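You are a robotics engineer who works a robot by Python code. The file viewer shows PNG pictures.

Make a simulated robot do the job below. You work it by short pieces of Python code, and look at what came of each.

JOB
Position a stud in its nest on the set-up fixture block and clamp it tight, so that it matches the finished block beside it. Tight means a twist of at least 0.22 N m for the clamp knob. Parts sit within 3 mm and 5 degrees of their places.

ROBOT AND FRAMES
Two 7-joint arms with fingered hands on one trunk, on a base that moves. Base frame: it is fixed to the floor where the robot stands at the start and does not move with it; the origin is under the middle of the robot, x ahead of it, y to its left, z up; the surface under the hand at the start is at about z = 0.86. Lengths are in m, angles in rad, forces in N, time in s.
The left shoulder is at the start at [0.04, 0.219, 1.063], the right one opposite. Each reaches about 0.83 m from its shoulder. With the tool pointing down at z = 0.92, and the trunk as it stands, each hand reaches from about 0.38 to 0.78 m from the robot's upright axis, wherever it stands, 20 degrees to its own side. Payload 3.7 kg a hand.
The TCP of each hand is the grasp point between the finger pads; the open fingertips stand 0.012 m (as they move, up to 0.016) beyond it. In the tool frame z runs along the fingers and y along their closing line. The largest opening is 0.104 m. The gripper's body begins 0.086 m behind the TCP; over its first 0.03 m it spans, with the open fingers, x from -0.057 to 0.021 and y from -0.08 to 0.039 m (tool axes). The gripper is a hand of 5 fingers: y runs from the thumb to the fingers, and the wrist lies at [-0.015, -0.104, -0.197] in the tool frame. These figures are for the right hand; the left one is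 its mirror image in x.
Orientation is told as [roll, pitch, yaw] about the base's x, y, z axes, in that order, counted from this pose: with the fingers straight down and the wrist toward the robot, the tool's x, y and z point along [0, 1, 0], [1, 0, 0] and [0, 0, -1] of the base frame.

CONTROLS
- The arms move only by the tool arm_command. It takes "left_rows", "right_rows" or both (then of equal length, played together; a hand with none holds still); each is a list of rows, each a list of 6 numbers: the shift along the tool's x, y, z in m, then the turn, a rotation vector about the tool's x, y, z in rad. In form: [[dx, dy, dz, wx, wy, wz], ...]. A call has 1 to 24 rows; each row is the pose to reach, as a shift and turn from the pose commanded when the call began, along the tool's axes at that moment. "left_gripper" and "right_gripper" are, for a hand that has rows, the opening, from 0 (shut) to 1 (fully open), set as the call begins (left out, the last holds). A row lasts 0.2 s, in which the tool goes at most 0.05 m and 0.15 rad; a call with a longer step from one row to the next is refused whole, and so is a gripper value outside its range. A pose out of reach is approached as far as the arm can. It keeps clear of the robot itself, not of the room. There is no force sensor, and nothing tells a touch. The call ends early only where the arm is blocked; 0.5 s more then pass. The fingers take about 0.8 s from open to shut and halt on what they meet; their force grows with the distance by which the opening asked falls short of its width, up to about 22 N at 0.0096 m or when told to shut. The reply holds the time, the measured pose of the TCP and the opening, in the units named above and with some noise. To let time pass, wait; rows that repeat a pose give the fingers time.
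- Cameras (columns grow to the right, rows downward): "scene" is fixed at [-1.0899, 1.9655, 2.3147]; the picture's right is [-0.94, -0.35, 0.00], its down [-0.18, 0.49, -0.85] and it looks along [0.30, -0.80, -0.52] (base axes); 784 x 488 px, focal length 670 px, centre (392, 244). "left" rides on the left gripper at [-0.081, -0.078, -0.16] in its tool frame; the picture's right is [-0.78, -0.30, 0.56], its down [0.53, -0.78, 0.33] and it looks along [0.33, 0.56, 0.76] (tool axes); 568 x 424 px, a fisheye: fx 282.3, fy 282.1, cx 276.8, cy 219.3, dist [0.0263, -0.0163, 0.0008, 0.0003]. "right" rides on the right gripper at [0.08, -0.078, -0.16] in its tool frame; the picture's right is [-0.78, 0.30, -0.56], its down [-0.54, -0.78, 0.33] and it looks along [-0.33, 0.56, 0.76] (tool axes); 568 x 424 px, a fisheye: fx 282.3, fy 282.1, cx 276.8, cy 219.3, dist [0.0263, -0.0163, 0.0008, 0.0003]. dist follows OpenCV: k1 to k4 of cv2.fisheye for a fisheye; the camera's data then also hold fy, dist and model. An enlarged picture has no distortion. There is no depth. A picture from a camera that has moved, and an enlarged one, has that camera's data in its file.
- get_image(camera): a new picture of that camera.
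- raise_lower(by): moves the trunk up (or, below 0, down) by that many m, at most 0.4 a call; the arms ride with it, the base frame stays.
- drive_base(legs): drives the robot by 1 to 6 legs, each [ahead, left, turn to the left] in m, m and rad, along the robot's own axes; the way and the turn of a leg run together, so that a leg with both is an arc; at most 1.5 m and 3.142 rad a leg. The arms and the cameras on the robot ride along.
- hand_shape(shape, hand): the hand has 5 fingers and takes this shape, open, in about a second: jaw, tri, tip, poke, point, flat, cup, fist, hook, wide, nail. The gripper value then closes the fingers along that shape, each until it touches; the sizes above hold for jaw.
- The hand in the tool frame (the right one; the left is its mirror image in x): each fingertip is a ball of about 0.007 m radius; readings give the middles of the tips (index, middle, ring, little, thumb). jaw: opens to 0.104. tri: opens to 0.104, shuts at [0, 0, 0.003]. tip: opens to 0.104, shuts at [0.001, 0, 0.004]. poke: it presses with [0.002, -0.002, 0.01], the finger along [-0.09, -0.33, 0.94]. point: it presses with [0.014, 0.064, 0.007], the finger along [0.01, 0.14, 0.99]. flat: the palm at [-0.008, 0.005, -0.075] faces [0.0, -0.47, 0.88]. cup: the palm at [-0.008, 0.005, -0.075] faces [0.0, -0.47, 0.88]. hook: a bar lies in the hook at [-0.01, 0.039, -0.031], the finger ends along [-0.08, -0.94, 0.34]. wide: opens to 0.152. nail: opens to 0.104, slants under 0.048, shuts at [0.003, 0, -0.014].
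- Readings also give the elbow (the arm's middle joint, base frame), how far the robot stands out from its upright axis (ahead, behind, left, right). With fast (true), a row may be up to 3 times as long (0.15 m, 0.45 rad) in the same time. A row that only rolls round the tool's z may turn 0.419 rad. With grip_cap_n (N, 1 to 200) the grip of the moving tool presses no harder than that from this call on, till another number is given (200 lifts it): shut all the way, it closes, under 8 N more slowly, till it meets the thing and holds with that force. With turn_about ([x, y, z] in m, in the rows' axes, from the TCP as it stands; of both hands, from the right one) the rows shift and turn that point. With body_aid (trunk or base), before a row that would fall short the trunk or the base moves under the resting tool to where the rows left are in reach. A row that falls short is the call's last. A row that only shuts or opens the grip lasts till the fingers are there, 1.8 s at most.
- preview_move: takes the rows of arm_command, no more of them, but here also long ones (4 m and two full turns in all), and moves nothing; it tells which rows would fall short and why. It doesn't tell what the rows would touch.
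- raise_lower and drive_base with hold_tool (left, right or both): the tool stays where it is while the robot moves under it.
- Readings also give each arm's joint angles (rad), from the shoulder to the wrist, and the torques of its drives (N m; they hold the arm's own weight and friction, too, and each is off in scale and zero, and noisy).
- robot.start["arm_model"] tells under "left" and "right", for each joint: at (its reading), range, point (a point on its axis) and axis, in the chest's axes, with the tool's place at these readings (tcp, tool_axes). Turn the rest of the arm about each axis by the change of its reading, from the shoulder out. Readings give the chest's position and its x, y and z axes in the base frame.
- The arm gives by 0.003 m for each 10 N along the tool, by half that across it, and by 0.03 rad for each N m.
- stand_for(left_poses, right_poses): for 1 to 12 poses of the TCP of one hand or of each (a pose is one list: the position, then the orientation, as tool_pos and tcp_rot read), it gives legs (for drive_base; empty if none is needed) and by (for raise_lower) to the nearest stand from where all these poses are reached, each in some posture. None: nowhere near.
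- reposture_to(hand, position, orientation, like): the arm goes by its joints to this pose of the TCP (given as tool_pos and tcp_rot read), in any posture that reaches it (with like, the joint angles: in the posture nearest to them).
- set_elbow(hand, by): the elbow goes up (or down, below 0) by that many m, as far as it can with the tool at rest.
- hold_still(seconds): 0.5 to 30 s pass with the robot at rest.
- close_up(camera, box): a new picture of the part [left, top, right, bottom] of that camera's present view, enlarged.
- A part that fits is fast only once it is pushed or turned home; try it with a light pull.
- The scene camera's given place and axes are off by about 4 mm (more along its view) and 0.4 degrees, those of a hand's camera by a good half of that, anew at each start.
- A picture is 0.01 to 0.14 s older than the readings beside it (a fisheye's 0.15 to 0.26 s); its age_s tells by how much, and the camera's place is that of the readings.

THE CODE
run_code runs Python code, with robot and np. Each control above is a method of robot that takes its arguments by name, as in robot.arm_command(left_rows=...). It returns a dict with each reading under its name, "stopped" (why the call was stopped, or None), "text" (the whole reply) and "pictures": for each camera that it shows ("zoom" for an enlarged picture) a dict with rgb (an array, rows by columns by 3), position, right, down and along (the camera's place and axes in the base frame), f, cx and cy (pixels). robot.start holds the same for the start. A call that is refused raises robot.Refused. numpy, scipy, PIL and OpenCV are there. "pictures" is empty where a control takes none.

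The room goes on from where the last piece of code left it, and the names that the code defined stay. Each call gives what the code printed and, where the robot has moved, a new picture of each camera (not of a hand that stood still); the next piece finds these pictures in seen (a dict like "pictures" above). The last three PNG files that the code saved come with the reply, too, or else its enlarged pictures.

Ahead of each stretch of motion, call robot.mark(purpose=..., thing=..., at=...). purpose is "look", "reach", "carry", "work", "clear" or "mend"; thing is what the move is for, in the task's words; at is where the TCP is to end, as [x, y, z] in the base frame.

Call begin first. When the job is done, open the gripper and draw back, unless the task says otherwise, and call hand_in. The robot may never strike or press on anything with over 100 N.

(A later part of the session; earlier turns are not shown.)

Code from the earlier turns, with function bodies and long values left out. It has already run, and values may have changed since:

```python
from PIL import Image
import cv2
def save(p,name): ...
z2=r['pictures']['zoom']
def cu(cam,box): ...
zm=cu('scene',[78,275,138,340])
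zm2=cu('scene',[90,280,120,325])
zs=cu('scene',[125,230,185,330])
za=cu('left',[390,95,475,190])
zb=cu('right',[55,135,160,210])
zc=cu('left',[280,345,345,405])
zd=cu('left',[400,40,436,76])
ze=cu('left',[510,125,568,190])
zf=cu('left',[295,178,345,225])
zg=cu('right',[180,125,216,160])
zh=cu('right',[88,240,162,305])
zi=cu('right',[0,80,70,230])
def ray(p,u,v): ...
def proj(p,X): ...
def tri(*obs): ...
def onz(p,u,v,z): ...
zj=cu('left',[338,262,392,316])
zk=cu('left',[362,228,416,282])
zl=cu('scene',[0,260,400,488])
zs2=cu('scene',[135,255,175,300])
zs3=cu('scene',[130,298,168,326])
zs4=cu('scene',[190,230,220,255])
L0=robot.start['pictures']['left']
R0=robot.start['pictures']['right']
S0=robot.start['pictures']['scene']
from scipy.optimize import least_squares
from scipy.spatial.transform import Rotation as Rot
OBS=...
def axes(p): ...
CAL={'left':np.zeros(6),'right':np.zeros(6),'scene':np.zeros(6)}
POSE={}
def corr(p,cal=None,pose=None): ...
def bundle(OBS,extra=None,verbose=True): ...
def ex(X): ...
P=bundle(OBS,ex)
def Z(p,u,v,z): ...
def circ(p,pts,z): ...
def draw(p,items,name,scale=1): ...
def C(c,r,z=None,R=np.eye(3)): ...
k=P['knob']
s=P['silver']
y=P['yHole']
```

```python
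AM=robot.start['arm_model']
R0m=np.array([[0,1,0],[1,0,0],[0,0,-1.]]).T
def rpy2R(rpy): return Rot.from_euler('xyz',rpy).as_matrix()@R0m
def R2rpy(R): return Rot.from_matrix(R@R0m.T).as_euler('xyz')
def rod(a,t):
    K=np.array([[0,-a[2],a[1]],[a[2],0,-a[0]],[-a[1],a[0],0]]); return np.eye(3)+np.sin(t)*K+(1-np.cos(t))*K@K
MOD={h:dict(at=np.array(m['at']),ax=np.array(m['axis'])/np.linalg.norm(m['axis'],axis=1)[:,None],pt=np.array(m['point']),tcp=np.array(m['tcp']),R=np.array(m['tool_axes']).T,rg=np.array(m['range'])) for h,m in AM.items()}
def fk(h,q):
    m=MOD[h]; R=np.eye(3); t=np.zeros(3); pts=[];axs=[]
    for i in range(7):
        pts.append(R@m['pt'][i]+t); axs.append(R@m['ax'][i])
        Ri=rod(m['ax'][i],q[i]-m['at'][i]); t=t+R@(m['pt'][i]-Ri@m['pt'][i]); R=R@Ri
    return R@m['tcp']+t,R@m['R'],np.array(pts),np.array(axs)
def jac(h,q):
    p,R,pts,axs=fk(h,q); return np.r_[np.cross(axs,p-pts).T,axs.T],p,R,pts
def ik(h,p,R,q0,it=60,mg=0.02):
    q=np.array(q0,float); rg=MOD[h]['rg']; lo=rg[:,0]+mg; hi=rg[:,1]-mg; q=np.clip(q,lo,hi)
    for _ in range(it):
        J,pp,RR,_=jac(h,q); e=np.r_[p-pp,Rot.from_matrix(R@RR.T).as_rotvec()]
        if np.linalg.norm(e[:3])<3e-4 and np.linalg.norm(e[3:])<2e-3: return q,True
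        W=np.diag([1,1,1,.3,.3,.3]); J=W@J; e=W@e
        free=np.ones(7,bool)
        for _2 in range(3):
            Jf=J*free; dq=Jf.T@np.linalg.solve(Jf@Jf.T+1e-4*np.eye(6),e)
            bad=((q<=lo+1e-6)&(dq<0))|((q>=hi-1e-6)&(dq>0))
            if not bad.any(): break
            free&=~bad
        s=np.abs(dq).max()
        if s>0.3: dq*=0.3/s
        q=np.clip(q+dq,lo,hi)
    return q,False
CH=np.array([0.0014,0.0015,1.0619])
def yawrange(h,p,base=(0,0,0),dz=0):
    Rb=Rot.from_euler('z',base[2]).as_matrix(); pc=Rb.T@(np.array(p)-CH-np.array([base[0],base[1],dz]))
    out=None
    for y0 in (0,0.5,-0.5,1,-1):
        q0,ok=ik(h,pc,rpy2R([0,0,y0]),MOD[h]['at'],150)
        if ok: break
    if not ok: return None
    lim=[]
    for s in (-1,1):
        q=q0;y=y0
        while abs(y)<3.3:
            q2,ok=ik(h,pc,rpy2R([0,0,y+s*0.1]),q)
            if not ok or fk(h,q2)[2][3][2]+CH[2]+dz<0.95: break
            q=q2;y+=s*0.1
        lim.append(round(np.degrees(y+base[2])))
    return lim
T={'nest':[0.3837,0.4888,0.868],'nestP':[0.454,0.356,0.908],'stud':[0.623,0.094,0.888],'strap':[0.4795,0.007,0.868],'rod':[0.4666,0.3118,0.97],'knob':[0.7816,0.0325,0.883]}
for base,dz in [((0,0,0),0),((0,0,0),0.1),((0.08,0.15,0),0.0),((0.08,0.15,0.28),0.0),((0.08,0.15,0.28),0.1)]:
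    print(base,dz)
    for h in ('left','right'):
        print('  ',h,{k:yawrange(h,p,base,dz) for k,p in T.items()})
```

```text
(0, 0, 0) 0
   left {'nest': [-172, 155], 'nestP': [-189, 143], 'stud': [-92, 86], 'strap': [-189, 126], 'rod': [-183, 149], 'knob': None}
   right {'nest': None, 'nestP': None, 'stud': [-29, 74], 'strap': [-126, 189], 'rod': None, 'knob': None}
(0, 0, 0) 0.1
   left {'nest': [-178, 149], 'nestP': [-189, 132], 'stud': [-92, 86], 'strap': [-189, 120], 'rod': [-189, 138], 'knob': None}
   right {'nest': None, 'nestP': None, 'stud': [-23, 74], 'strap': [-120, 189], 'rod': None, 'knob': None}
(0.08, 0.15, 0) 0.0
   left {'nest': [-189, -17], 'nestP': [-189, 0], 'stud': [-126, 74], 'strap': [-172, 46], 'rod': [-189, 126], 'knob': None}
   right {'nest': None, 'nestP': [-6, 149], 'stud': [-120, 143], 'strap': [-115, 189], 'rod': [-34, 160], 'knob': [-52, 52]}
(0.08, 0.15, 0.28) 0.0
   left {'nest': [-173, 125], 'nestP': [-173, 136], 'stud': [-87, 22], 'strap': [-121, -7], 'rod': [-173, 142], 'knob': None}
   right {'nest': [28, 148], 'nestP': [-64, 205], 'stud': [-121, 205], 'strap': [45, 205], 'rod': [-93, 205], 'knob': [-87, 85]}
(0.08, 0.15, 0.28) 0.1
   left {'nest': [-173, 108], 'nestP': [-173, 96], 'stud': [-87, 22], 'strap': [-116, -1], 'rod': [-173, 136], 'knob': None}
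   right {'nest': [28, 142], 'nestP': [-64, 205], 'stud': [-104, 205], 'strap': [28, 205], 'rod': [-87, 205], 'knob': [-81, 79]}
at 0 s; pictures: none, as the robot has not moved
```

```python
ang=np.radians(16.2); nn=np.array([np.cos(ang),np.sin(ang),0]); tt=np.array([-np.sin(ang),np.cos(ang),0])
def nt(p): return np.array([p@nn,p@tt,p[2]]).round(4)
print('master plate',[nt(Z(zm,u,v,0.867)) for u,v in [(566,201),(410,434),(195,425)]])
print('master block',[nt(Z(zm,u,v,0.898)) for u,v in [(497,176),(373,350),(240,343)]])
print('setup block',[nt(P[k]) for k in ['cNR','cNL','cFL','cFR','dB','dS','rod','heel','yHole','yRing']])
print('master ring',nt(Z(zm,313,305,0.910)),'knob top',[nt(Z(zm,348,101,z)) for z in (0.975,0.978,0.981)])
r=robot.get_image(camera='left'); print(r.keys(), r['text'])
from scipy.spatial.transform import Slerp
from scipy.interpolate import PchipInterpolator
ST={'r':robot.start}
def meas(h,r=None):
    r=r or ST['r']; return np.array(r[h+'_tool_pos']),rpy2R(r[h+'_tcp_rot'])
def Ry(deg): return rpy2R([0,0,np.radians(deg)])
def rel(p0,R0,p,R): return list(R0.T@(np.array(p)-p0))+list(Rot.from_matrix(R0.T@R).as_rotvec())
def path(p0,R0,wps,n=None,vmax=0.04,wmax=0.12):
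    # smooth path through waypoints [(p,R)], eased at both ends
    ps=np.array([p0]+[w[0] for w in wps],float); rv=np.array([np.zeros(3)]+[Rot.from_matrix(R0.T@w[1]).as_rotvec() for w in wps])
    d=np.maximum(np.linalg.norm(np.diff(ps,axis=0),axis=1)/vmax,np.linalg.norm(np.diff(rv,axis=0),axis=1)/wmax)+1e-6
    s=np.r_[0,np.cumsum(d)]; f=PchipInterpolator(s,np.c_[ps,rv])
    n=n or max(2,int(np.ceil(s[-1]*1.2))+1)
    while True:
        u=np.linspace(0,1,400); v=np.minimum(1,np.minimum(u/0.18,(1-u)/0.25))+0.04; cu_=np.r_[0,np.cumsum((v[1:]+v[:-1])/2)]; cu_/=cu_[-1]
        Q=f(np.interp(np.arange(1,n+1)/n,u,cu_)*s[-1])
        rows=np.c_[(Q[:,:3]-p0)@R0,Q[:,3:]]; st=np.diff(np.r_[np.zeros((1,6)),rows],axis=0)
        if np.linalg.norm(st[:,:3],axis=1).max()<0.049 and np.linalg.norm(st[:,3:],axis=1).max()<0.147: return rows.tolist()
        n+=1
p0,Rr=meas('left')
rows=path(p0,Rr,[([0.3837,0.4888,0.94],Ry(54.6))]); print(len(rows))
print(robot.preview_move(left_rows=rows+[rel(p0,Rr,[0.3837,0.4888,0.872],Ry(54.6)),rel(p0,Rr,[0.3837,0.4888,0.94],Ry(54.6)),rel(p0,Rr,[0.454,0.356,0.94],Ry(16)),rel(p0,Rr,[0.454,0.356,0.91],Ry(16)),rel(p0,Rr,[0.454,0.356,1.0],Ry(16)),rel(p0,Rr,[0.623,0.094,0.95],Ry(16)),rel(p0,Rr,[0.623,0.094,0.89],Ry(16)),rel(p0,Rr,[0.48,0.02,0.95],Ry(18)),rel(p0,Rr,[0.48,0.02,0.872],Ry(18))])['text'])
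```

```text
master plate [array([0.5951, 0.3028, 0.867 ]), array([0.5934, 0.4806, 0.867 ]), array([0.6936, 0.4817, 0.867 ])]
master block [array([0.6126, 0.3262, 0.898 ]), array([0.6128, 0.4603, 0.898 ]), array([0.6754, 0.4599, 0.898 ])]
setup block [array([0.5037, 0.1153, 0.8979]), array([0.5032, 0.25  , 0.8981]), array([0.5658, 0.2507, 0.8979]), array([0.5667, 0.116 , 0.898 ]), array([0.5355, 0.2366, 0.9066]), array([0.5353, 0.1938, 0.9066]), array([0.5351, 0.1693, 0.9552]), array([0.535 , 0.1376, 0.941 ]), array([0.5048, 0.3622, 0.8783]), array([0.4912, 0.3794, 0.8712])]
master ring [0.6452 0.445  0.91  ] knob top [array([0.6451, 0.376 , 0.975 ]), array([0.6426, 0.3801, 0.978 ]), array([0.64  , 0.3842, 0.981 ])]
dict_keys(['stopped', 'text', 'taken', 'pictures']) taken
11
every row is in reach
left fingertips at the last pose, as now bent (base frame): [[0.535, 0.031, 0.869], [0.531, 0.048, 0.868], [0.526, 0.064, 0.872], [0.519, 0.077, 0.891], [0.422, 0.001, 0.87]]
at 0 s; pictures: scene
```

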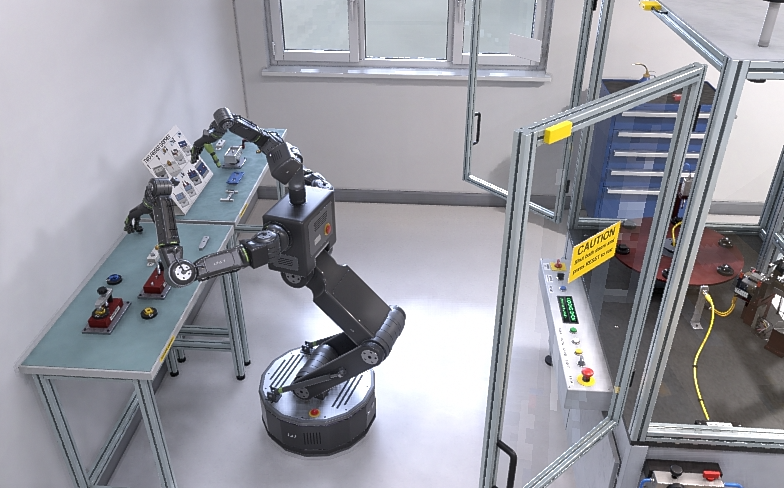

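```python
robot.mark(purpose='reach',thing='yellow nest',at=[0.3837,0.4888,0.873])
r=robot.hand_shape(shape='tri',hand='left'); ST['r']=r; print(r['left_fingertips'],r['left_opening'])
LOG=[]
def show(r,h):
    print('t',r['time'],'stopped',r['stopped'],'pos',r[h+'_tool_pos'],'rpy deg',np.degrees(r[h+'_tcp_rot']).round(2),'open',r[h+'_opening'])
    print(' tips',r[h+'_fingertips']); print(' q',r[h+'_joint angles'],'tau',r[h+'_joint torques'],'elbow',r[h+'_elbow'])
CMD={'left':meas('left'),'right':meas('right')}
def send(h,rows,grip=None,quiet=False,**kw):
    a={h+'_rows':rows}
    if grip is not None: a[h+'_gripper']=grip
    r=robot.arm_command(**a,**kw); ST['r']=r; LOG.append(r)
    p0,R0=CMD[h]; l=np.array(rows[-1]); CMD[h]=(p0+R0@l[:3],R0@Rot.from_rotvec(l[3:]).as_matrix())
    if r['stopped']: print('STOPPED',r['text'])
    if not quiet:
        show(r,h); pm,Rm=meas(h); print(' meas-cmd mm',((pm-CMD[h][0])*1000).round(1),'mrad',(Rot.from_matrix(Rm@CMD[h][1].T).as_rotvec()*1000).round(1))
    return r
def go(h,wps,grip=None,n=None,vmax=0.04,wmax=0.12,**kw):
    return send(h,path(*CMD[h],wps,n=n,vmax=vmax,wmax=wmax),grip,**kw)
r=go('left',[([0.3837,0.4888,0.93],Ry(54.6))],grip=0.74)
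print(r['text']); print(r['pictures'].keys())
```

```text
[[-0.0083, 0.0574, 0.0032], [0.0088, 0.0595, 0.0032], [0.0251, -0.0068, -0.0502], [0.0358, -0.0104, -0.0565], [-0.0002, -0.0586, 0.0022]] 0.102
t 4.1 stopped None pos [0.3842, 0.4876, 0.93] rpy deg [-0.06  0.06 54.66] open 0.0776
 tips [[-0.0091, 0.0456, 0.0038], [0.0086, 0.0452, 0.004], [0.0257, -0.0071, -0.0541], [0.0372, -0.0079, -0.0609], [-0.0001, -0.0459, 0.003]]
 q [1.18, 1.595, -0.941, 2.108, 1.054, -1.677, 1.382] tau [8.42, 8.07, 6.41, -0.67, -0.34, 0.16, -0.1] elbow [0.0484, 0.5367, 1.0703]
 meas-cmd mm [ 0.5 -1.2  0. ] mrad [-1.4 -0.2  1.1]
time: 4.1
left_tool_pos: [0.3842, 0.4876, 0.93]
left_tcp_rot: [-0.001, 0.001, 0.954]
left_opening: 0.0776
left_shape: tri
left_fingertips: [[-0.0091, 0.0456, 0.0038], [0.0086, 0.0452, 0.004], [0.0257, -0.0071, -0.0541], [0.0372, -0.0079, -0.0609], [-0.0001, -0.0459, 0.003]]
left_joint angles: [1.18, 1.595, -0.941, 2.108, 1.054, -1.677, 1.382]
left_joint torques: [8.42, 8.07, 6.41, -0.67, -0.34, 0.16, -0.1]
left_elbow: [0.0484, 0.5367, 1.0703]
right_tool_pos: [0.47, -0.0779, 1.1925]
right_tcp_rot: [-0.003, 0.004, 0.001]
right_opening: 0.1035
right_shape: jaw
right_fingertips: [[0.0062, 0.0581, 0.0035], [-0.0108, 0.0599, 0.0036], [-0.0283, 0.0593, 0.0007], [-0.0431, 0.0573, -0.0198], [0.0001, -0.0591, 0.0024]]
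right_joint angles: [2.033, 0.361, -1.065, 1.475, 1.342, -1.984, 1.021]
right_joint torques: [13.94, -0.66, 6.34, 1.25, -0.59, 0.24, -0.13]
right_elbow: [0.3065, -0.3149, 1.2048]
left joints allow a turn about the tool's z of: [2.793, -0.349]
trunk travel left (down, up): [-0.3, 0.171]
robot x, y, heading: [-0.0035, 0.0005, 0.0]
stands out: [0.546, 0.399, 0.603, 0.39]
chest position: [0.0006, 0.0013, 1.061]
chest axes: [[1.0, 0.0, -0.0009], [0.0, 1.0, -0.0017], [0.0009, 0.0017, 1.0]]
dict_keys([])
at 4 s; pictures: scene, left
```

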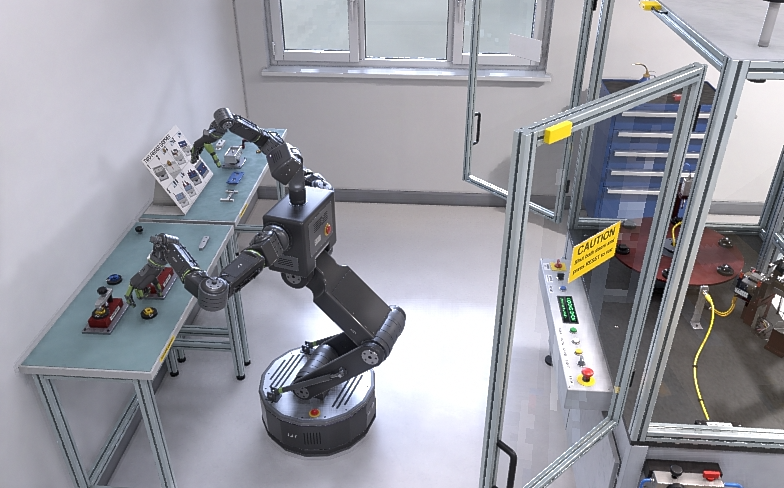

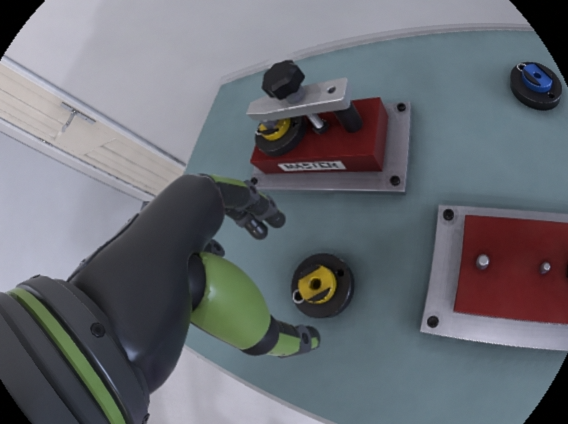

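```python
def cu(cam,box,pose=None):
    r=robot.close_up(camera=cam,box=[float(b) for b in box]); p=r['pictures']['zoom']; p['cam']=cam; p['pose']=pose or ('S0' if cam=='scene' else cam[0].upper()+str(ST['r']['time'])); return p
a1=cu('left',[283,245,363,325])
a2=cu('left',[465,215,565,315])
a3=cu('left',[240,50,370,180])
print(a1['position'],seen['left']['position'],a1['right'],seen['left']['right'])
pm,Rm=meas('left'); print(Rm.T@(a1['position']-pm))
```

```text
[0.4045 0.3787 1.0893] [0.4045 0.3787 1.0893] [ 0.4623 -0.6901 -0.5568] [ 0.4623 -0.6901 -0.5568]
[-0.07970908 -0.07725086 -0.1591432 ]
at 4 s; pictures: 029_zoom.png, 030_zoom.png, 031_zoom.png
```

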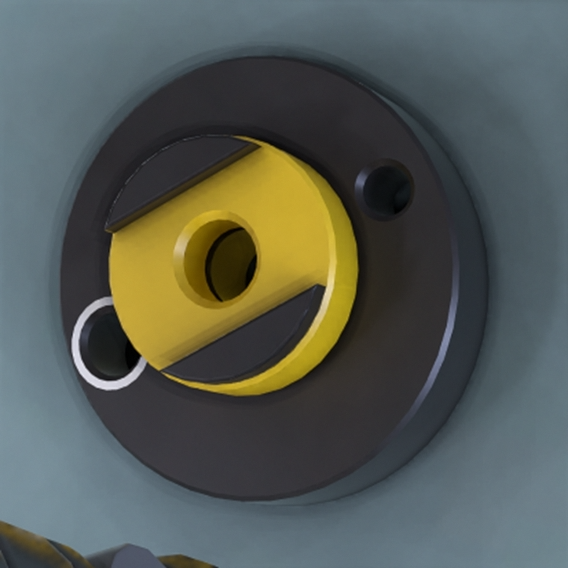

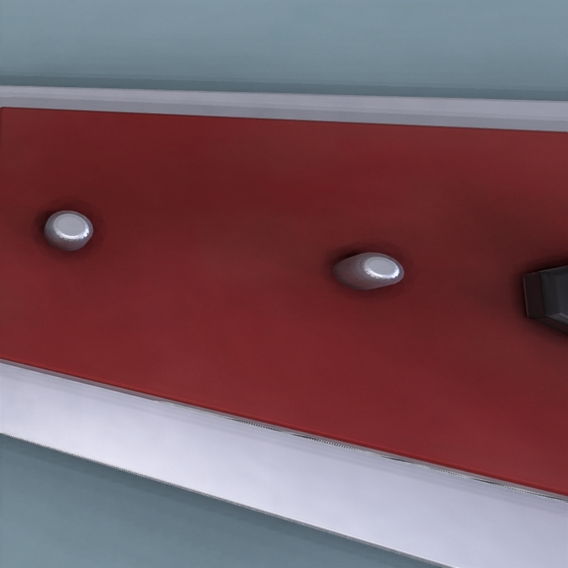

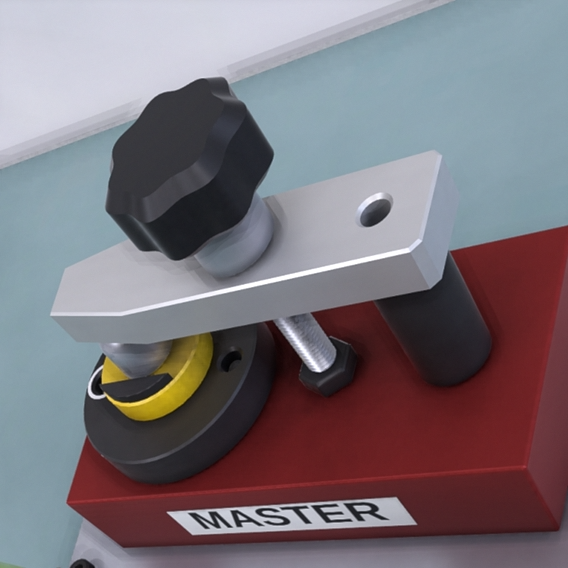

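```python
a4=cu('left',[405,195,545,335])
a5=cu('left',[505,55,568,118])
a6=cu('left',[250,105,300,155])
```

```text
at 4 s; pictures: 032_zoom.png, 033_zoom.png, 034_zoom.png
```

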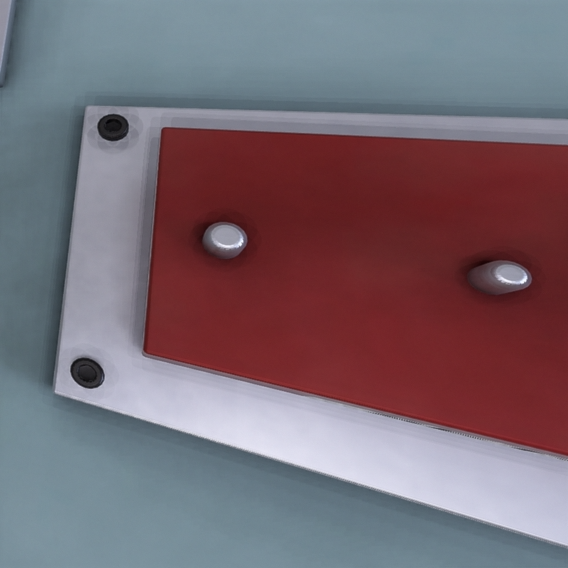

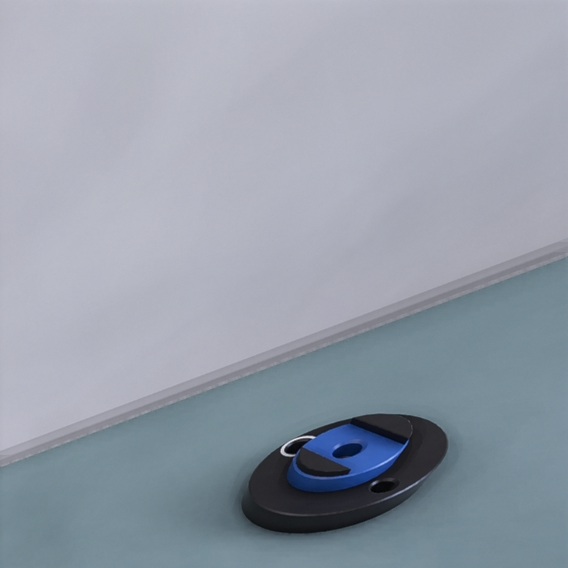

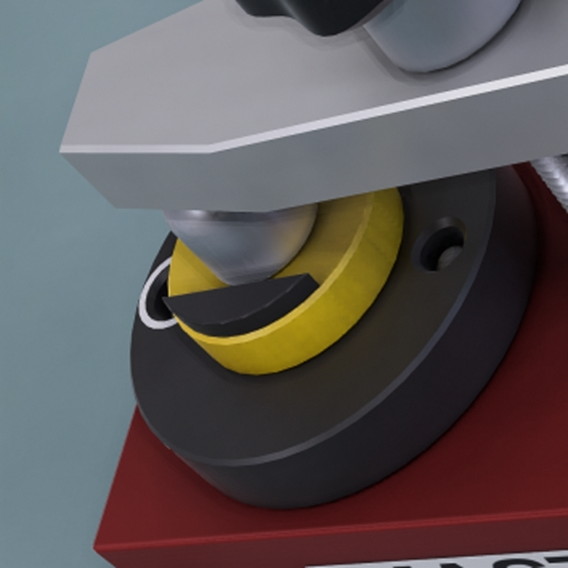

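```python
OBS['dB']+=[(a2,69,225),(a4,226,236)]; OBS['dS']+=[(a2,381,266),(a4,511,272)]
OBS['cFL']+=[(a4,162,128)]; OBS['cNL']+=[(a4,144,353)]; OBS['sFL']+=[(a4,113,125)]; OBS['sNL']+=[(a4,87,373)]
OBS['yRing']+=[(a1,111,343)]; OBS['yHole']+=[(a1,216,259)]; OBS['bHole']+=[(a5,347,450)]
OBS['bSmall']=[(a5,384,485),(zf,343,275),(zi,340,194),(zm,481,16)]
OBS['mHole']=[(a3,375,210),(zm2,422,110)]
OBS['mCNR']=[(a3,526,468),(zm,497,176)]
OBS['mCNL']=[(a3,68,501),(a6,96,549),(zm,373,350),(zm2,399,450)]
OBS['mKnob']=[(a3,168,143),(zm2,358,94)]
P=bundle(OBS,ex)
zt=P['yRing'][2]
print('small',Z(a1,385,189,zt),'ring',Z(a1,111,343,zt))
print('disc',circ(a1,[(61,270),(85,165),(150,90),(250,56),(350,80),(425,160),(456,290),(420,405),(345,475),(250,499),(150,465),(85,385)],zt-0.0005))
print('ring',circ(a1,[(72,345),(82,312),(108,297),(84,378),(110,390),(138,376)],zt))
print('small',circ(a1,[(356,189),(385,158),(414,190),(385,220)],zt))
print('centre',circ(a1,[(174,262),(218,211),(258,256),(215,308)],P['yHole'][2]))
```

```text
left [-0.0001 -0.0015  0.0003 -0.0003  0.0001 -0.0029]
right [-0.0006  0.0007 -0.0005 -0.002  -0.0002  0.0007]
scene [-0.0006 -0.0004  0.0019 -0.0023 -0.0006 -0.0006]
strapB [0.4795 0.0065 0.871 ] [1.1 1.2 2.1] [0.12, 0.12, 0.11]
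strapS [ 0.4896 -0.0238  0.8711] [1.1 1.3 2.1] [0.24, 0.15, 0.39]
tipA [0.4681 0.0608 0.8709] [1.  1.1 2. ] [0.2, 0.2, 0.03]
tipB [0.4555 0.0563 0.8708] [1.  1.1 2. ] [0.43, 0.14, 0.38]
heel [0.4754 0.2808 0.9414] [0.9 0.8 1.7] [0.07, 0.16, 0.24]
rod [0.4666 0.3112 0.9556] [0.9 0.8 1.8] [0.05, 0.03, 0.14]
dS [0.4601 0.3345 0.9075] [0.9 0.8 1.8] [0.3, 0.3, 0.58, 0.08, 0.16]
dB [0.4481 0.3757 0.907 ] [0.9 0.8 1.8] [0.28, 0.07, 0.09, 0.15]
cFL [0.4736 0.3979 0.8984] [0.9 0.9 1.7] [0.36, 0.25, 0.13]
cNL [0.4132 0.38   0.8986] [0.8 0.8 1.7] [0.39, 0.29, 0.11]
cFR [0.5118 0.2689 0.8985] [1.  0.9 1.8] [0.12, 0.25]
cNR [0.4516 0.2507 0.8984] [0.9 0.8 1.7] [0.24, 0.52]
sFL [0.4794 0.4133 0.8727] [0.9 0.9 1.8] [0.19, 0.15, 0.01]
sNL [0.4008 0.3903 0.8727] [0.8 0.8 1.7] [0.16, 0.2, 0.05]
sFR [0.5245 0.2583 0.8727] [1.  0.9 1.8] [0.14, 0.21]
sNR [0.4461 0.2353 0.8727] [0.9 0.9 1.8] [0.15, 0.24]
yRing [0.3659 0.5003 0.8714] [0.8 0.9 1.7] [0.24, 0.27, 0.11]
yHole [0.3836 0.4881 0.8789] [0.8 0.9 1.7] [0.62, 0.19, 0.1]
hex [0.5967 0.1851 0.889 ] [1.1 1.  1.9] [0.35, 0.33, 0.18]
rackS [0.5869 0.2194 0.8652] [1.1 1.  1.9] [0.35, 0.38, 0.19, 0.34]
bHole [0.6419 0.361  0.8787] [1.1 1.  1.8] [0.08, 0.38, 0.26, 0.16]
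knob [0.7817 0.0321 0.8907] [2.1 1.5 2.5] [0.17, 0.16]
silver [0.6232 0.0932 0.8886] [1.3 1.2 2.2] [0.1, 0.11]
gold [0.6101 0.1391 0.888 ] [1.3 1.1 2.2] [0.04, 0.05]
bSmall [0.6279 0.3452 0.8711] [1.1 1.  1.8] [0.18, 0.11, 0.43, 0.32]
mHole [0.5223 0.5118 0.947 ] [1.  1.  1.7] [0.08, 0.31]
mCNR [0.4983 0.4826 0.8976] [0.9 0.9 1.7] [0.04, 0.15]
mCNL [0.4604 0.6116 0.8983] [1.  1.  1.7] [0.48, 0.17, 0.32, 0.53]
mKnob [0.5135 0.5425 0.9758] [1.  1.  1.6] [0.07, 0.29]
small [0.40141142 0.47575282 0.87139413] ring [0.36593498 0.50016124 0.87139413]
disc (array([0.3838, 0.4882]), np.float64(0.0282), array([-0.0003,  0.0005,  0.0005, -0.0001, -0.0003, -0.0005,  0.0001,
        0.0004,  0.0002,  0.0001, -0.0001, -0.0005]))
ring (array([0.366 , 0.5002]), np.float64(0.006), array([-0.0001,  0.0001, -0.    , -0.    ,  0.    , -0.    ]))
small (array([0.4014, 0.4758]), np.float64(0.0039), array([-0.,  0., -0.,  0.]))
centre (array([0.3836, 0.4883]), np.float64(0.006), array([-0.0001,  0.0001, -0.0001,  0.0001]))
at 4 s; pictures: none, as the robot has not moved
```

```python
def off(h):
    pm,Rm=meas(h); return pm-CMD[h][0], Rm@CMD[h][1].T
o,_=off('left')
r=go('left',[(np.array([0.3837,0.4880,0.872])-o*0.7,Ry(55.4))],vmax=0.02)
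b1=cu('left',[230,210,350,330])
b2=cu('scene',[120,285,175,330])
```

```text
t 5.4 stopped None pos [0.382, 0.4871, 0.8725] rpy deg [-0.17 -0.11 55.23] open 0.0776
 tips [[-0.0091, 0.0456, 0.0038], [0.0086, 0.0452, 0.004], [0.0257, -0.0071, -0.0541], [0.0372, -0.0079, -0.0609], [-0.0001, -0.0459, 0.003]]
 q [1.065, 1.623, -1.044, 2.138, 0.955, -1.52, 1.503] tau [7.76, 9.77, 6.25, -0.58, -0.41, 0.24, -0.05] elbow [0.0435, 0.5371, 1.0692]
 meas-cmd mm [-1.3 -1.7  0.5] mrad [-0.1 -3.6 -2.9]
at 5 s; pictures: scene, left, 036_zoom.png, 037_zoom.png
```

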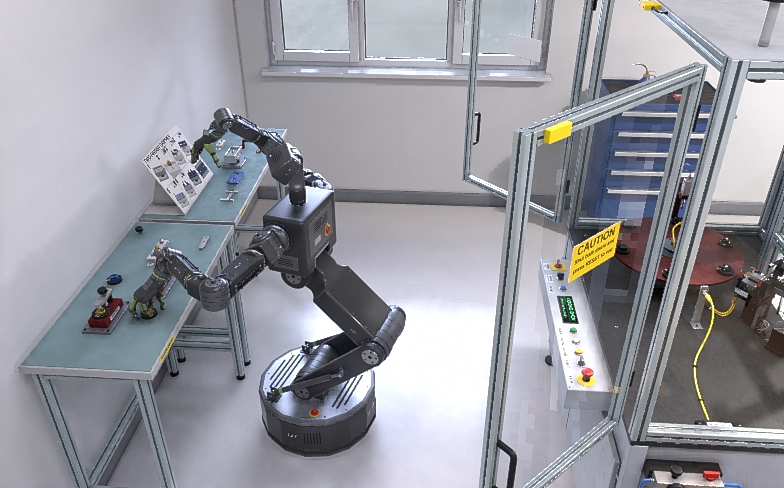

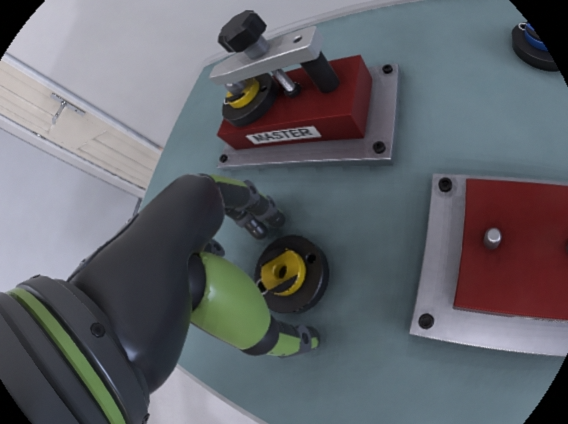

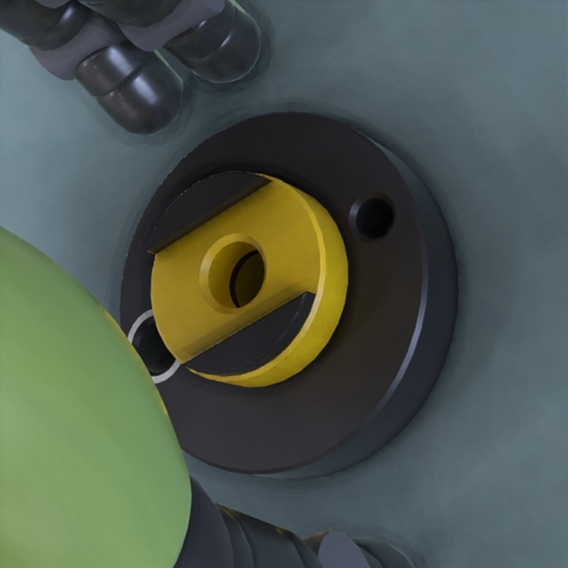

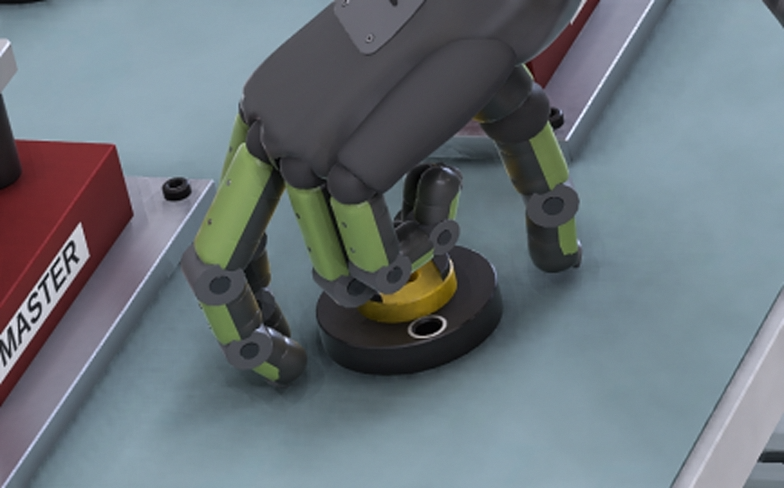

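```python
b3=cu('left',[405,170,565,335])
pm,Rm=meas('left')
d=np.array([0.3837,0.4880,0.872])-pm
row=list(Rm.T@d)+[0,0,0]
r=send('left',[row]*5,grip=0.0,grip_cap_n=15)
b4=cu('left',[240,220,340,320])
```

```text
t 6.9 stopped None pos [0.3851, 0.4869, 0.8724] rpy deg [-0.17 -0.11 55.23] open 0.051
 tips [[-0.0091, 0.0311, 0.0041], [0.0091, 0.0326, 0.0043], [0.0251, -0.0073, -0.0556], [0.0357, -0.0077, -0.062], [-0.0008, -0.0351, 0.0036]]
 q [1.063, 1.618, -1.045, 2.131, 0.949, -1.518, 1.501] tau [7.34, 8.5, 6.03, -0.47, -0.3, 0.3, -0.08] elbow [0.0479, 0.539, 1.0684]
 meas-cmd mm [ 0.1 -2.8  0.9] mrad [-0.1 -3.6 -2.9]
at 7 s; pictures: scene, left, 039_zoom.png, 041_zoom.png
```

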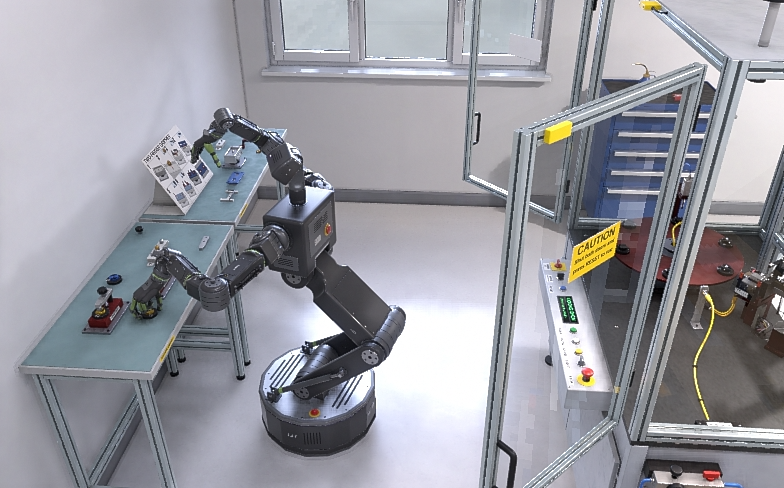

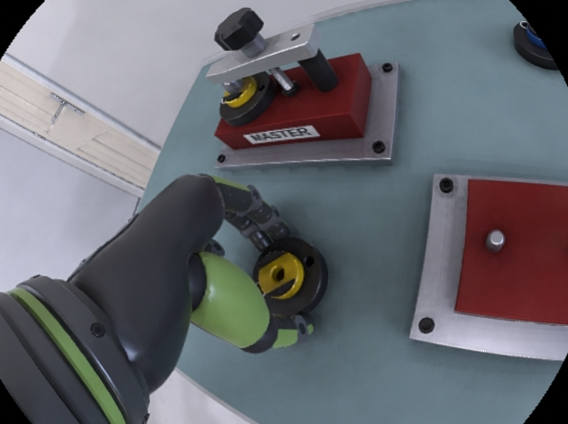

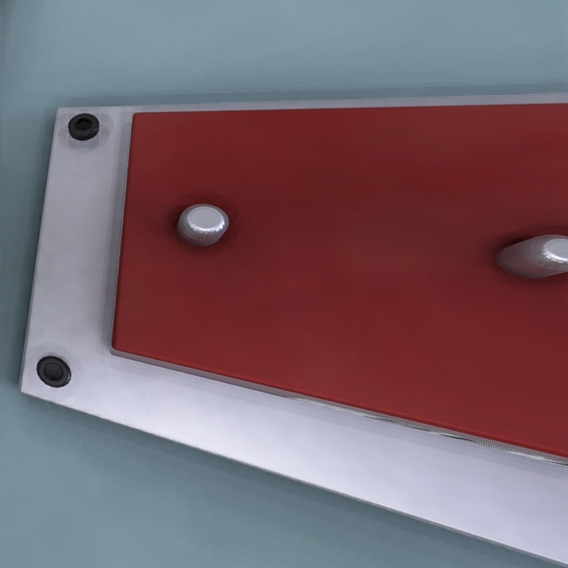

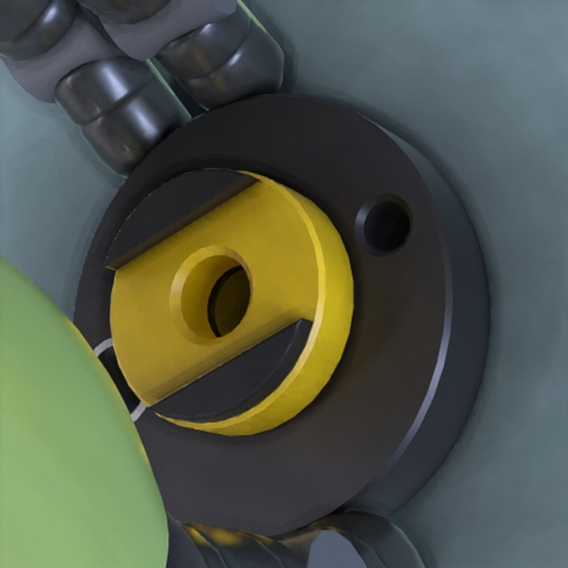

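```python
OBS['dB']+=[(b3,204,217)]; OBS['cFL']+=[(b3,133,113)]; OBS['cNL']+=[(b3,112,348)]; OBS['sFL']+=[(b3,84,123)]; OBS['sNL']+=[(b3,53,371)]
OBS['yHole']+=[(b1,233,273)]; OBS['ySmall']=[(a1,385,189),(b1,372,217)]
P=bundle(OBS,ex,verbose=False); print(CAL['left'].round(4),{k:v.round(4) for k,v in POSE.items()})
for k in ['dB','dS','yHole','ySmall','yRing','cFL','rod','heel']: print(k,P[k].round(4))
zt=P['yRing'][2]; zh_=P['yHole'][2]
sm=Z(b4,384,225,zt); ce=Z(b4,210,295,zh_); print(sm,ce,np.degrees(np.arctan2(*(ce-sm)[1::-1])))
print('disc',circ(b4,[(76,300),(100,215),(200,112),(275,94),(360,122),(425,195),(447,300),(420,415),(360,490),(270,530)],zt-0.0005))
pm,Rm=meas('left'); print('centre in tool',Rm.T@(ce-pm),'small',Rm.T@(sm-pm))
for p,r_ in [(a1,LOG[0]),(b1,LOG[1]),(b4,LOG[2])]:
    pm_,Rm_=meas('left',r_); print((Rm_.T@(p['position']-pm_)).round(4),(Rm_.T@axes(p))[:,2].round(4))
```

```text
[-0.0002 -0.0016  0.0004 -0.0002 -0.0005 -0.0032] {'L0': array([ 0.    , -0.    , -0.    ,  0.0001,  0.0002, -0.0003]), 'R0': array([-0.    , -0.    , -0.    , -0.    ,  0.0001, -0.0001]), 'L4.1': array([ 0.0002,  0.0002, -0.001 , -0.0002, -0.0007,  0.0001]), 'L5.4': array([-0.0002, -0.0002,  0.0016,  0.0002,  0.0004,  0.0004])}
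dB [0.4486 0.3762 0.9056]
dS [0.4607 0.3348 0.9061]
yHole [0.3841 0.4887 0.8772]
ySmall [0.4017 0.4781 0.8662]
yRing [0.3663 0.5011 0.87  ]
cFL [0.4741 0.3985 0.897 ]
rod [0.4673 0.3115 0.9542]
heel [0.4761 0.281  0.94  ]
[0.40170584 0.47540389 0.86995589] [0.38371333 0.48834166 0.8771588 ] 144.28143177852226
disc (array([0.384 , 0.4883]), np.float64(0.0282), array([-0.0002,  0.0004,  0.0002, -0.    , -0.0005, -0.0001,  0.0002,
        0.0004,  0.0002, -0.0005]))
centre in tool [ 0.00194692  0.00040308 -0.00476387] small [-2.01894521e-02  2.05849342e-05  2.50473359e-03]
[-0.0797 -0.0773 -0.1591] [0.3366 0.5544 0.7612]
[-0.0811 -0.0767 -0.1599] [0.3328 0.5577 0.7604]
[-0.0798 -0.0769 -0.1599] [0.334  0.5573 0.7602]
at 7 s; pictures: none, as the robot has not moved
```

```python
b5=cu('left',[240,220,340,320]); b6=cu('left',[405,170,565,335]); b7=cu('left',[240,220,340,320])
for n in 'a1 a2 a4 b1 b3 b4 b5 b6 b7'.split():
    p=globals()[n]; print(n,p['position'],p['along'],p['right'],p['age_s'])
def shift(pa,pb,box=None):
    A=cv2.cvtColor(pa['rgb'],cv2.COLOR_RGB2GRAY).astype(np.float32);B=cv2.cvtColor(pb['rgb'],cv2.COLOR_RGB2GRAY).astype(np.float32)
    if box: A=A[box[1]:box[3],box[0]:box[2]];B=B[box[1]:box[3],box[0]:box[2]]
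    W=np.eye(2,3,dtype=np.float32); _,W=cv2.findTransformECC(A,B,W,cv2.MOTION_TRANSLATION,(3,100,1e-6),None,5); return W[:,2]
print(shift(b4,b5),shift(b5,b7))
```

```text
a1 [0.4045 0.3787 1.0893] [ 0.0462  0.6459 -0.7621] [ 0.4623 -0.6901 -0.5568] 0.176
a2 [0.4045 0.3787 1.0893] [ 0.0462  0.6459 -0.7621] [ 0.4623 -0.6901 -0.5568] 0.176
a4 [0.4045 0.3787 1.0893] [ 0.0462  0.6459 -0.7621] [ 0.4623 -0.6901 -0.5568] 0.176
b1 [0.4043 0.3779 1.0325] [ 0.0474  0.6478 -0.7603] [ 0.4711 -0.6857 -0.555 ] 0.182
b3 [0.4043 0.3779 1.0325] [ 0.0474  0.6478 -0.7603] [ 0.4711 -0.6857 -0.555 ] 0.182
b4 [0.4062 0.3782 1.0324] [ 0.0462  0.6482 -0.76  ] [ 0.4725 -0.6846 -0.5551] 0.194
b5 [0.4062 0.3782 1.0324] [ 0.0462  0.6482 -0.76  ] [ 0.4725 -0.6846 -0.5551] 0.194
b6 [0.4062 0.3782 1.0324] [ 0.0462  0.6482 -0.76  ] [ 0.4725 -0.6846 -0.5551] 0.194
b7 [0.4062 0.3782 1.0324] [ 0.0462  0.6482 -0.76  ] [ 0.4725 -0.6846 -0.5551] 0.194
[-0.00064409  0.00138616] [ 0.00076883 -0.00036279]
at 7 s; pictures: 043_zoom.png, 044_zoom.png, 045_zoom.png
```

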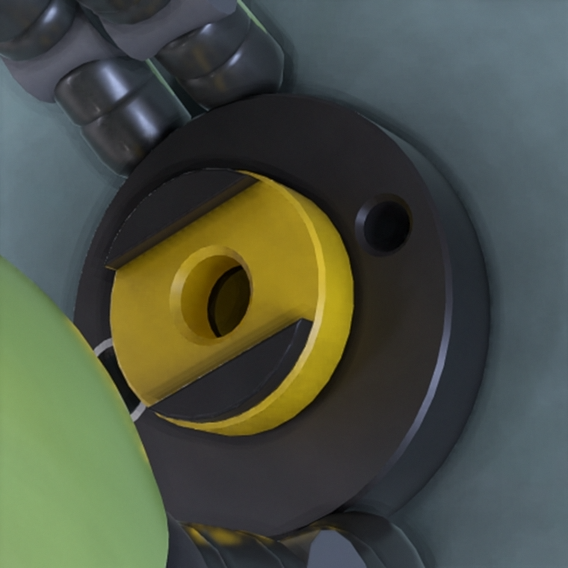

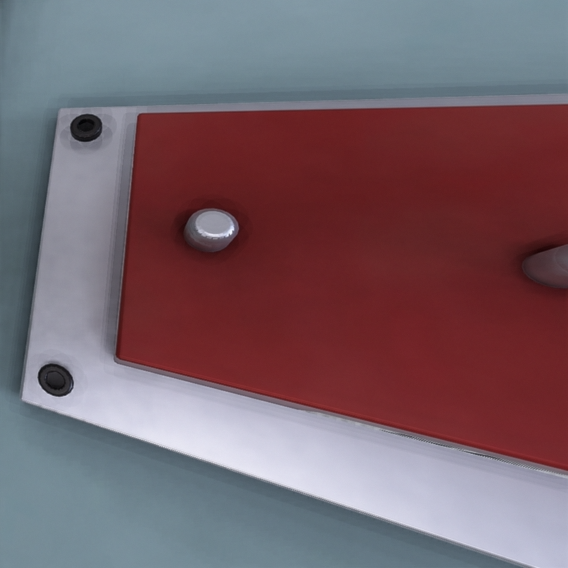

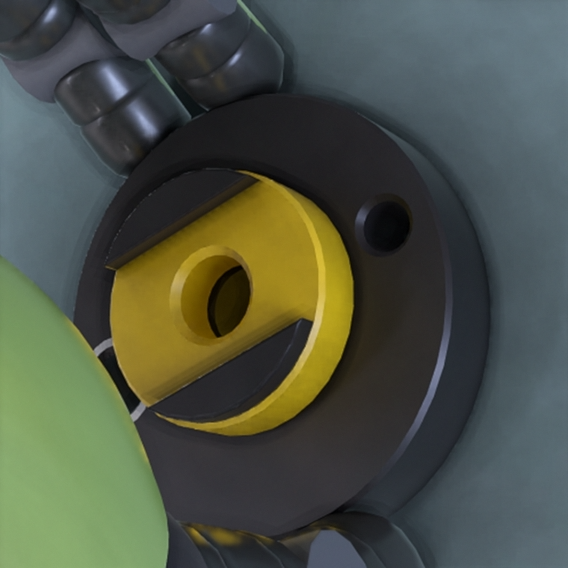

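```python
OBS['dB']+=[(b6,214,221)]; OBS['cFL']+=[(b6,138,114)]; OBS['cNL']+=[(b6,116,357)]; OBS['sFL']+=[(b6,86,124)]; OBS['sNL']+=[(b6,56,379)]
b8=cu('left',[205,0,405,170])
P=bundle(OBS,ex,verbose=True); print({k:v.round(4) for k,v in POSE.items()})
```

```text
left [-0.0003 -0.0015  0.0005  0.0007 -0.0004 -0.0033]
right [-0.0003  0.0006 -0.0005 -0.0015  0.0003  0.0008]
scene [ 0.0001  0.0009  0.     -0.0021 -0.0008  0.0002]
strapB [0.4803 0.0063 0.8705] [1.1 1.2 2. ] [0.16, 0.12, 0.11]
strapS [ 0.4904 -0.0241  0.8705] [1.1 1.2 2.1] [0.23, 0.15, 0.38]
tipA [0.4688 0.0607 0.8703] [1.  1.1 2. ] [0.19, 0.19, 0.05]
tipB [0.4562 0.0562 0.8703] [1.  1.1 2. ] [0.41, 0.14, 0.36]
heel [0.4761 0.281  0.941 ] [0.9 0.8 1.7] [0.07, 0.17, 0.24]
rod [0.4672 0.3114 0.9552] [0.9 0.8 1.7] [0.05, 0.03, 0.14]
dS [0.4607 0.3347 0.9071] [0.8 0.8 1.8] [0.29, 0.29, 0.57, 0.09, 0.15]
dB [0.4487 0.376  0.9067] [0.8 0.8 1.7] [0.27, 0.16, 0.1, 0.17, 0.15, 0.21]
cFL [0.4742 0.3982 0.898 ] [0.9 0.8 1.7] [0.29, 0.15, 0.21, 0.05, 0.02]
cNL [0.4138 0.3804 0.8982] [0.8 0.8 1.7] [0.51, 0.36, 0.08, 0.07, 0.1]
cFR [0.5125 0.2691 0.8981] [0.9 0.9 1.7] [0.13, 0.26]
cNR [0.4523 0.2508 0.898 ] [0.9 0.8 1.7] [0.25, 0.53]
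sFL [0.4802 0.4135 0.8722] [0.8 0.8 1.7] [0.16, 0.16, 0.06, 0.16, 0.12]
sNL [0.4015 0.3906 0.8723] [0.7 0.8 1.7] [0.17, 0.18, 0.11, 0.13, 0.12]
sFR [0.5253 0.2584 0.8722] [0.9 0.9 1.7] [0.13, 0.2]
sNR [0.4468 0.2353 0.8722] [0.9 0.9 1.7] [0.15, 0.24]
yRing [0.3666 0.5007 0.8709] [0.8 0.9 1.7] [0.23, 0.29, 0.1]
yHole [0.3844 0.4884 0.8782] [0.8 0.9 1.7] [0.49, 0.27, 0.37, 0.18]
hex [0.5976 0.1851 0.8886] [1.1 1.  1.9] [0.35, 0.36, 0.19]
rackS [0.5878 0.2195 0.8648] [1.  1.  1.9] [0.37, 0.37, 0.22, 0.35]
bHole [0.6428 0.3612 0.8784] [1.1 1.  1.8] [0.09, 0.4, 0.22, 0.14]
knob [0.7828 0.0318 0.8906] [2.  1.4 2.4] [0.19, 0.18]
silver [0.6241 0.093  0.8883] [1.3 1.2 2.2] [0.1, 0.11]
gold [0.611  0.1391 0.8877] [1.2 1.1 2.1] [0.04, 0.05]
bSmall [0.6289 0.3454 0.8708] [1.1 1.  1.8] [0.17, 0.11, 0.43, 0.28]
mHole [0.523  0.5122 0.9468] [0.9 1.  1.7] [0.08, 0.3]
mCNR [0.4991 0.483  0.8973] [0.9 0.9 1.7] [0.04, 0.15]
mCNL [0.4612 0.6122 0.898 ] [0.9 1.  1.7] [0.48, 0.17, 0.33, 0.54]
mKnob [0.5142 0.5429 0.9756] [0.9 1.  1.6] [0.07, 0.28]
ySmall [0.402  0.4775 0.8678] [0.8 1.5 3. ] [0.03, 0.02]
{'L0': array([ 0.    , -0.    ,  0.0001,  0.0001,  0.0001, -0.0003]), 'R0': array([-0.    ,  0.    ,  0.    , -0.    ,  0.    , -0.0001]), 'L4.1': array([ 0.0004, -0.    , -0.0004, -0.0005, -0.001 ,  0.0002]), 'L5.4': array([-0.    , -0.0005,  0.0024, -0.0001,  0.0001,  0.0004]), 'L6.9': array([-0.0004,  0.0005, -0.0003,  0.0006,  0.0005, -0.0002])}
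at 7 s; pictures: 046_zoom.png
```

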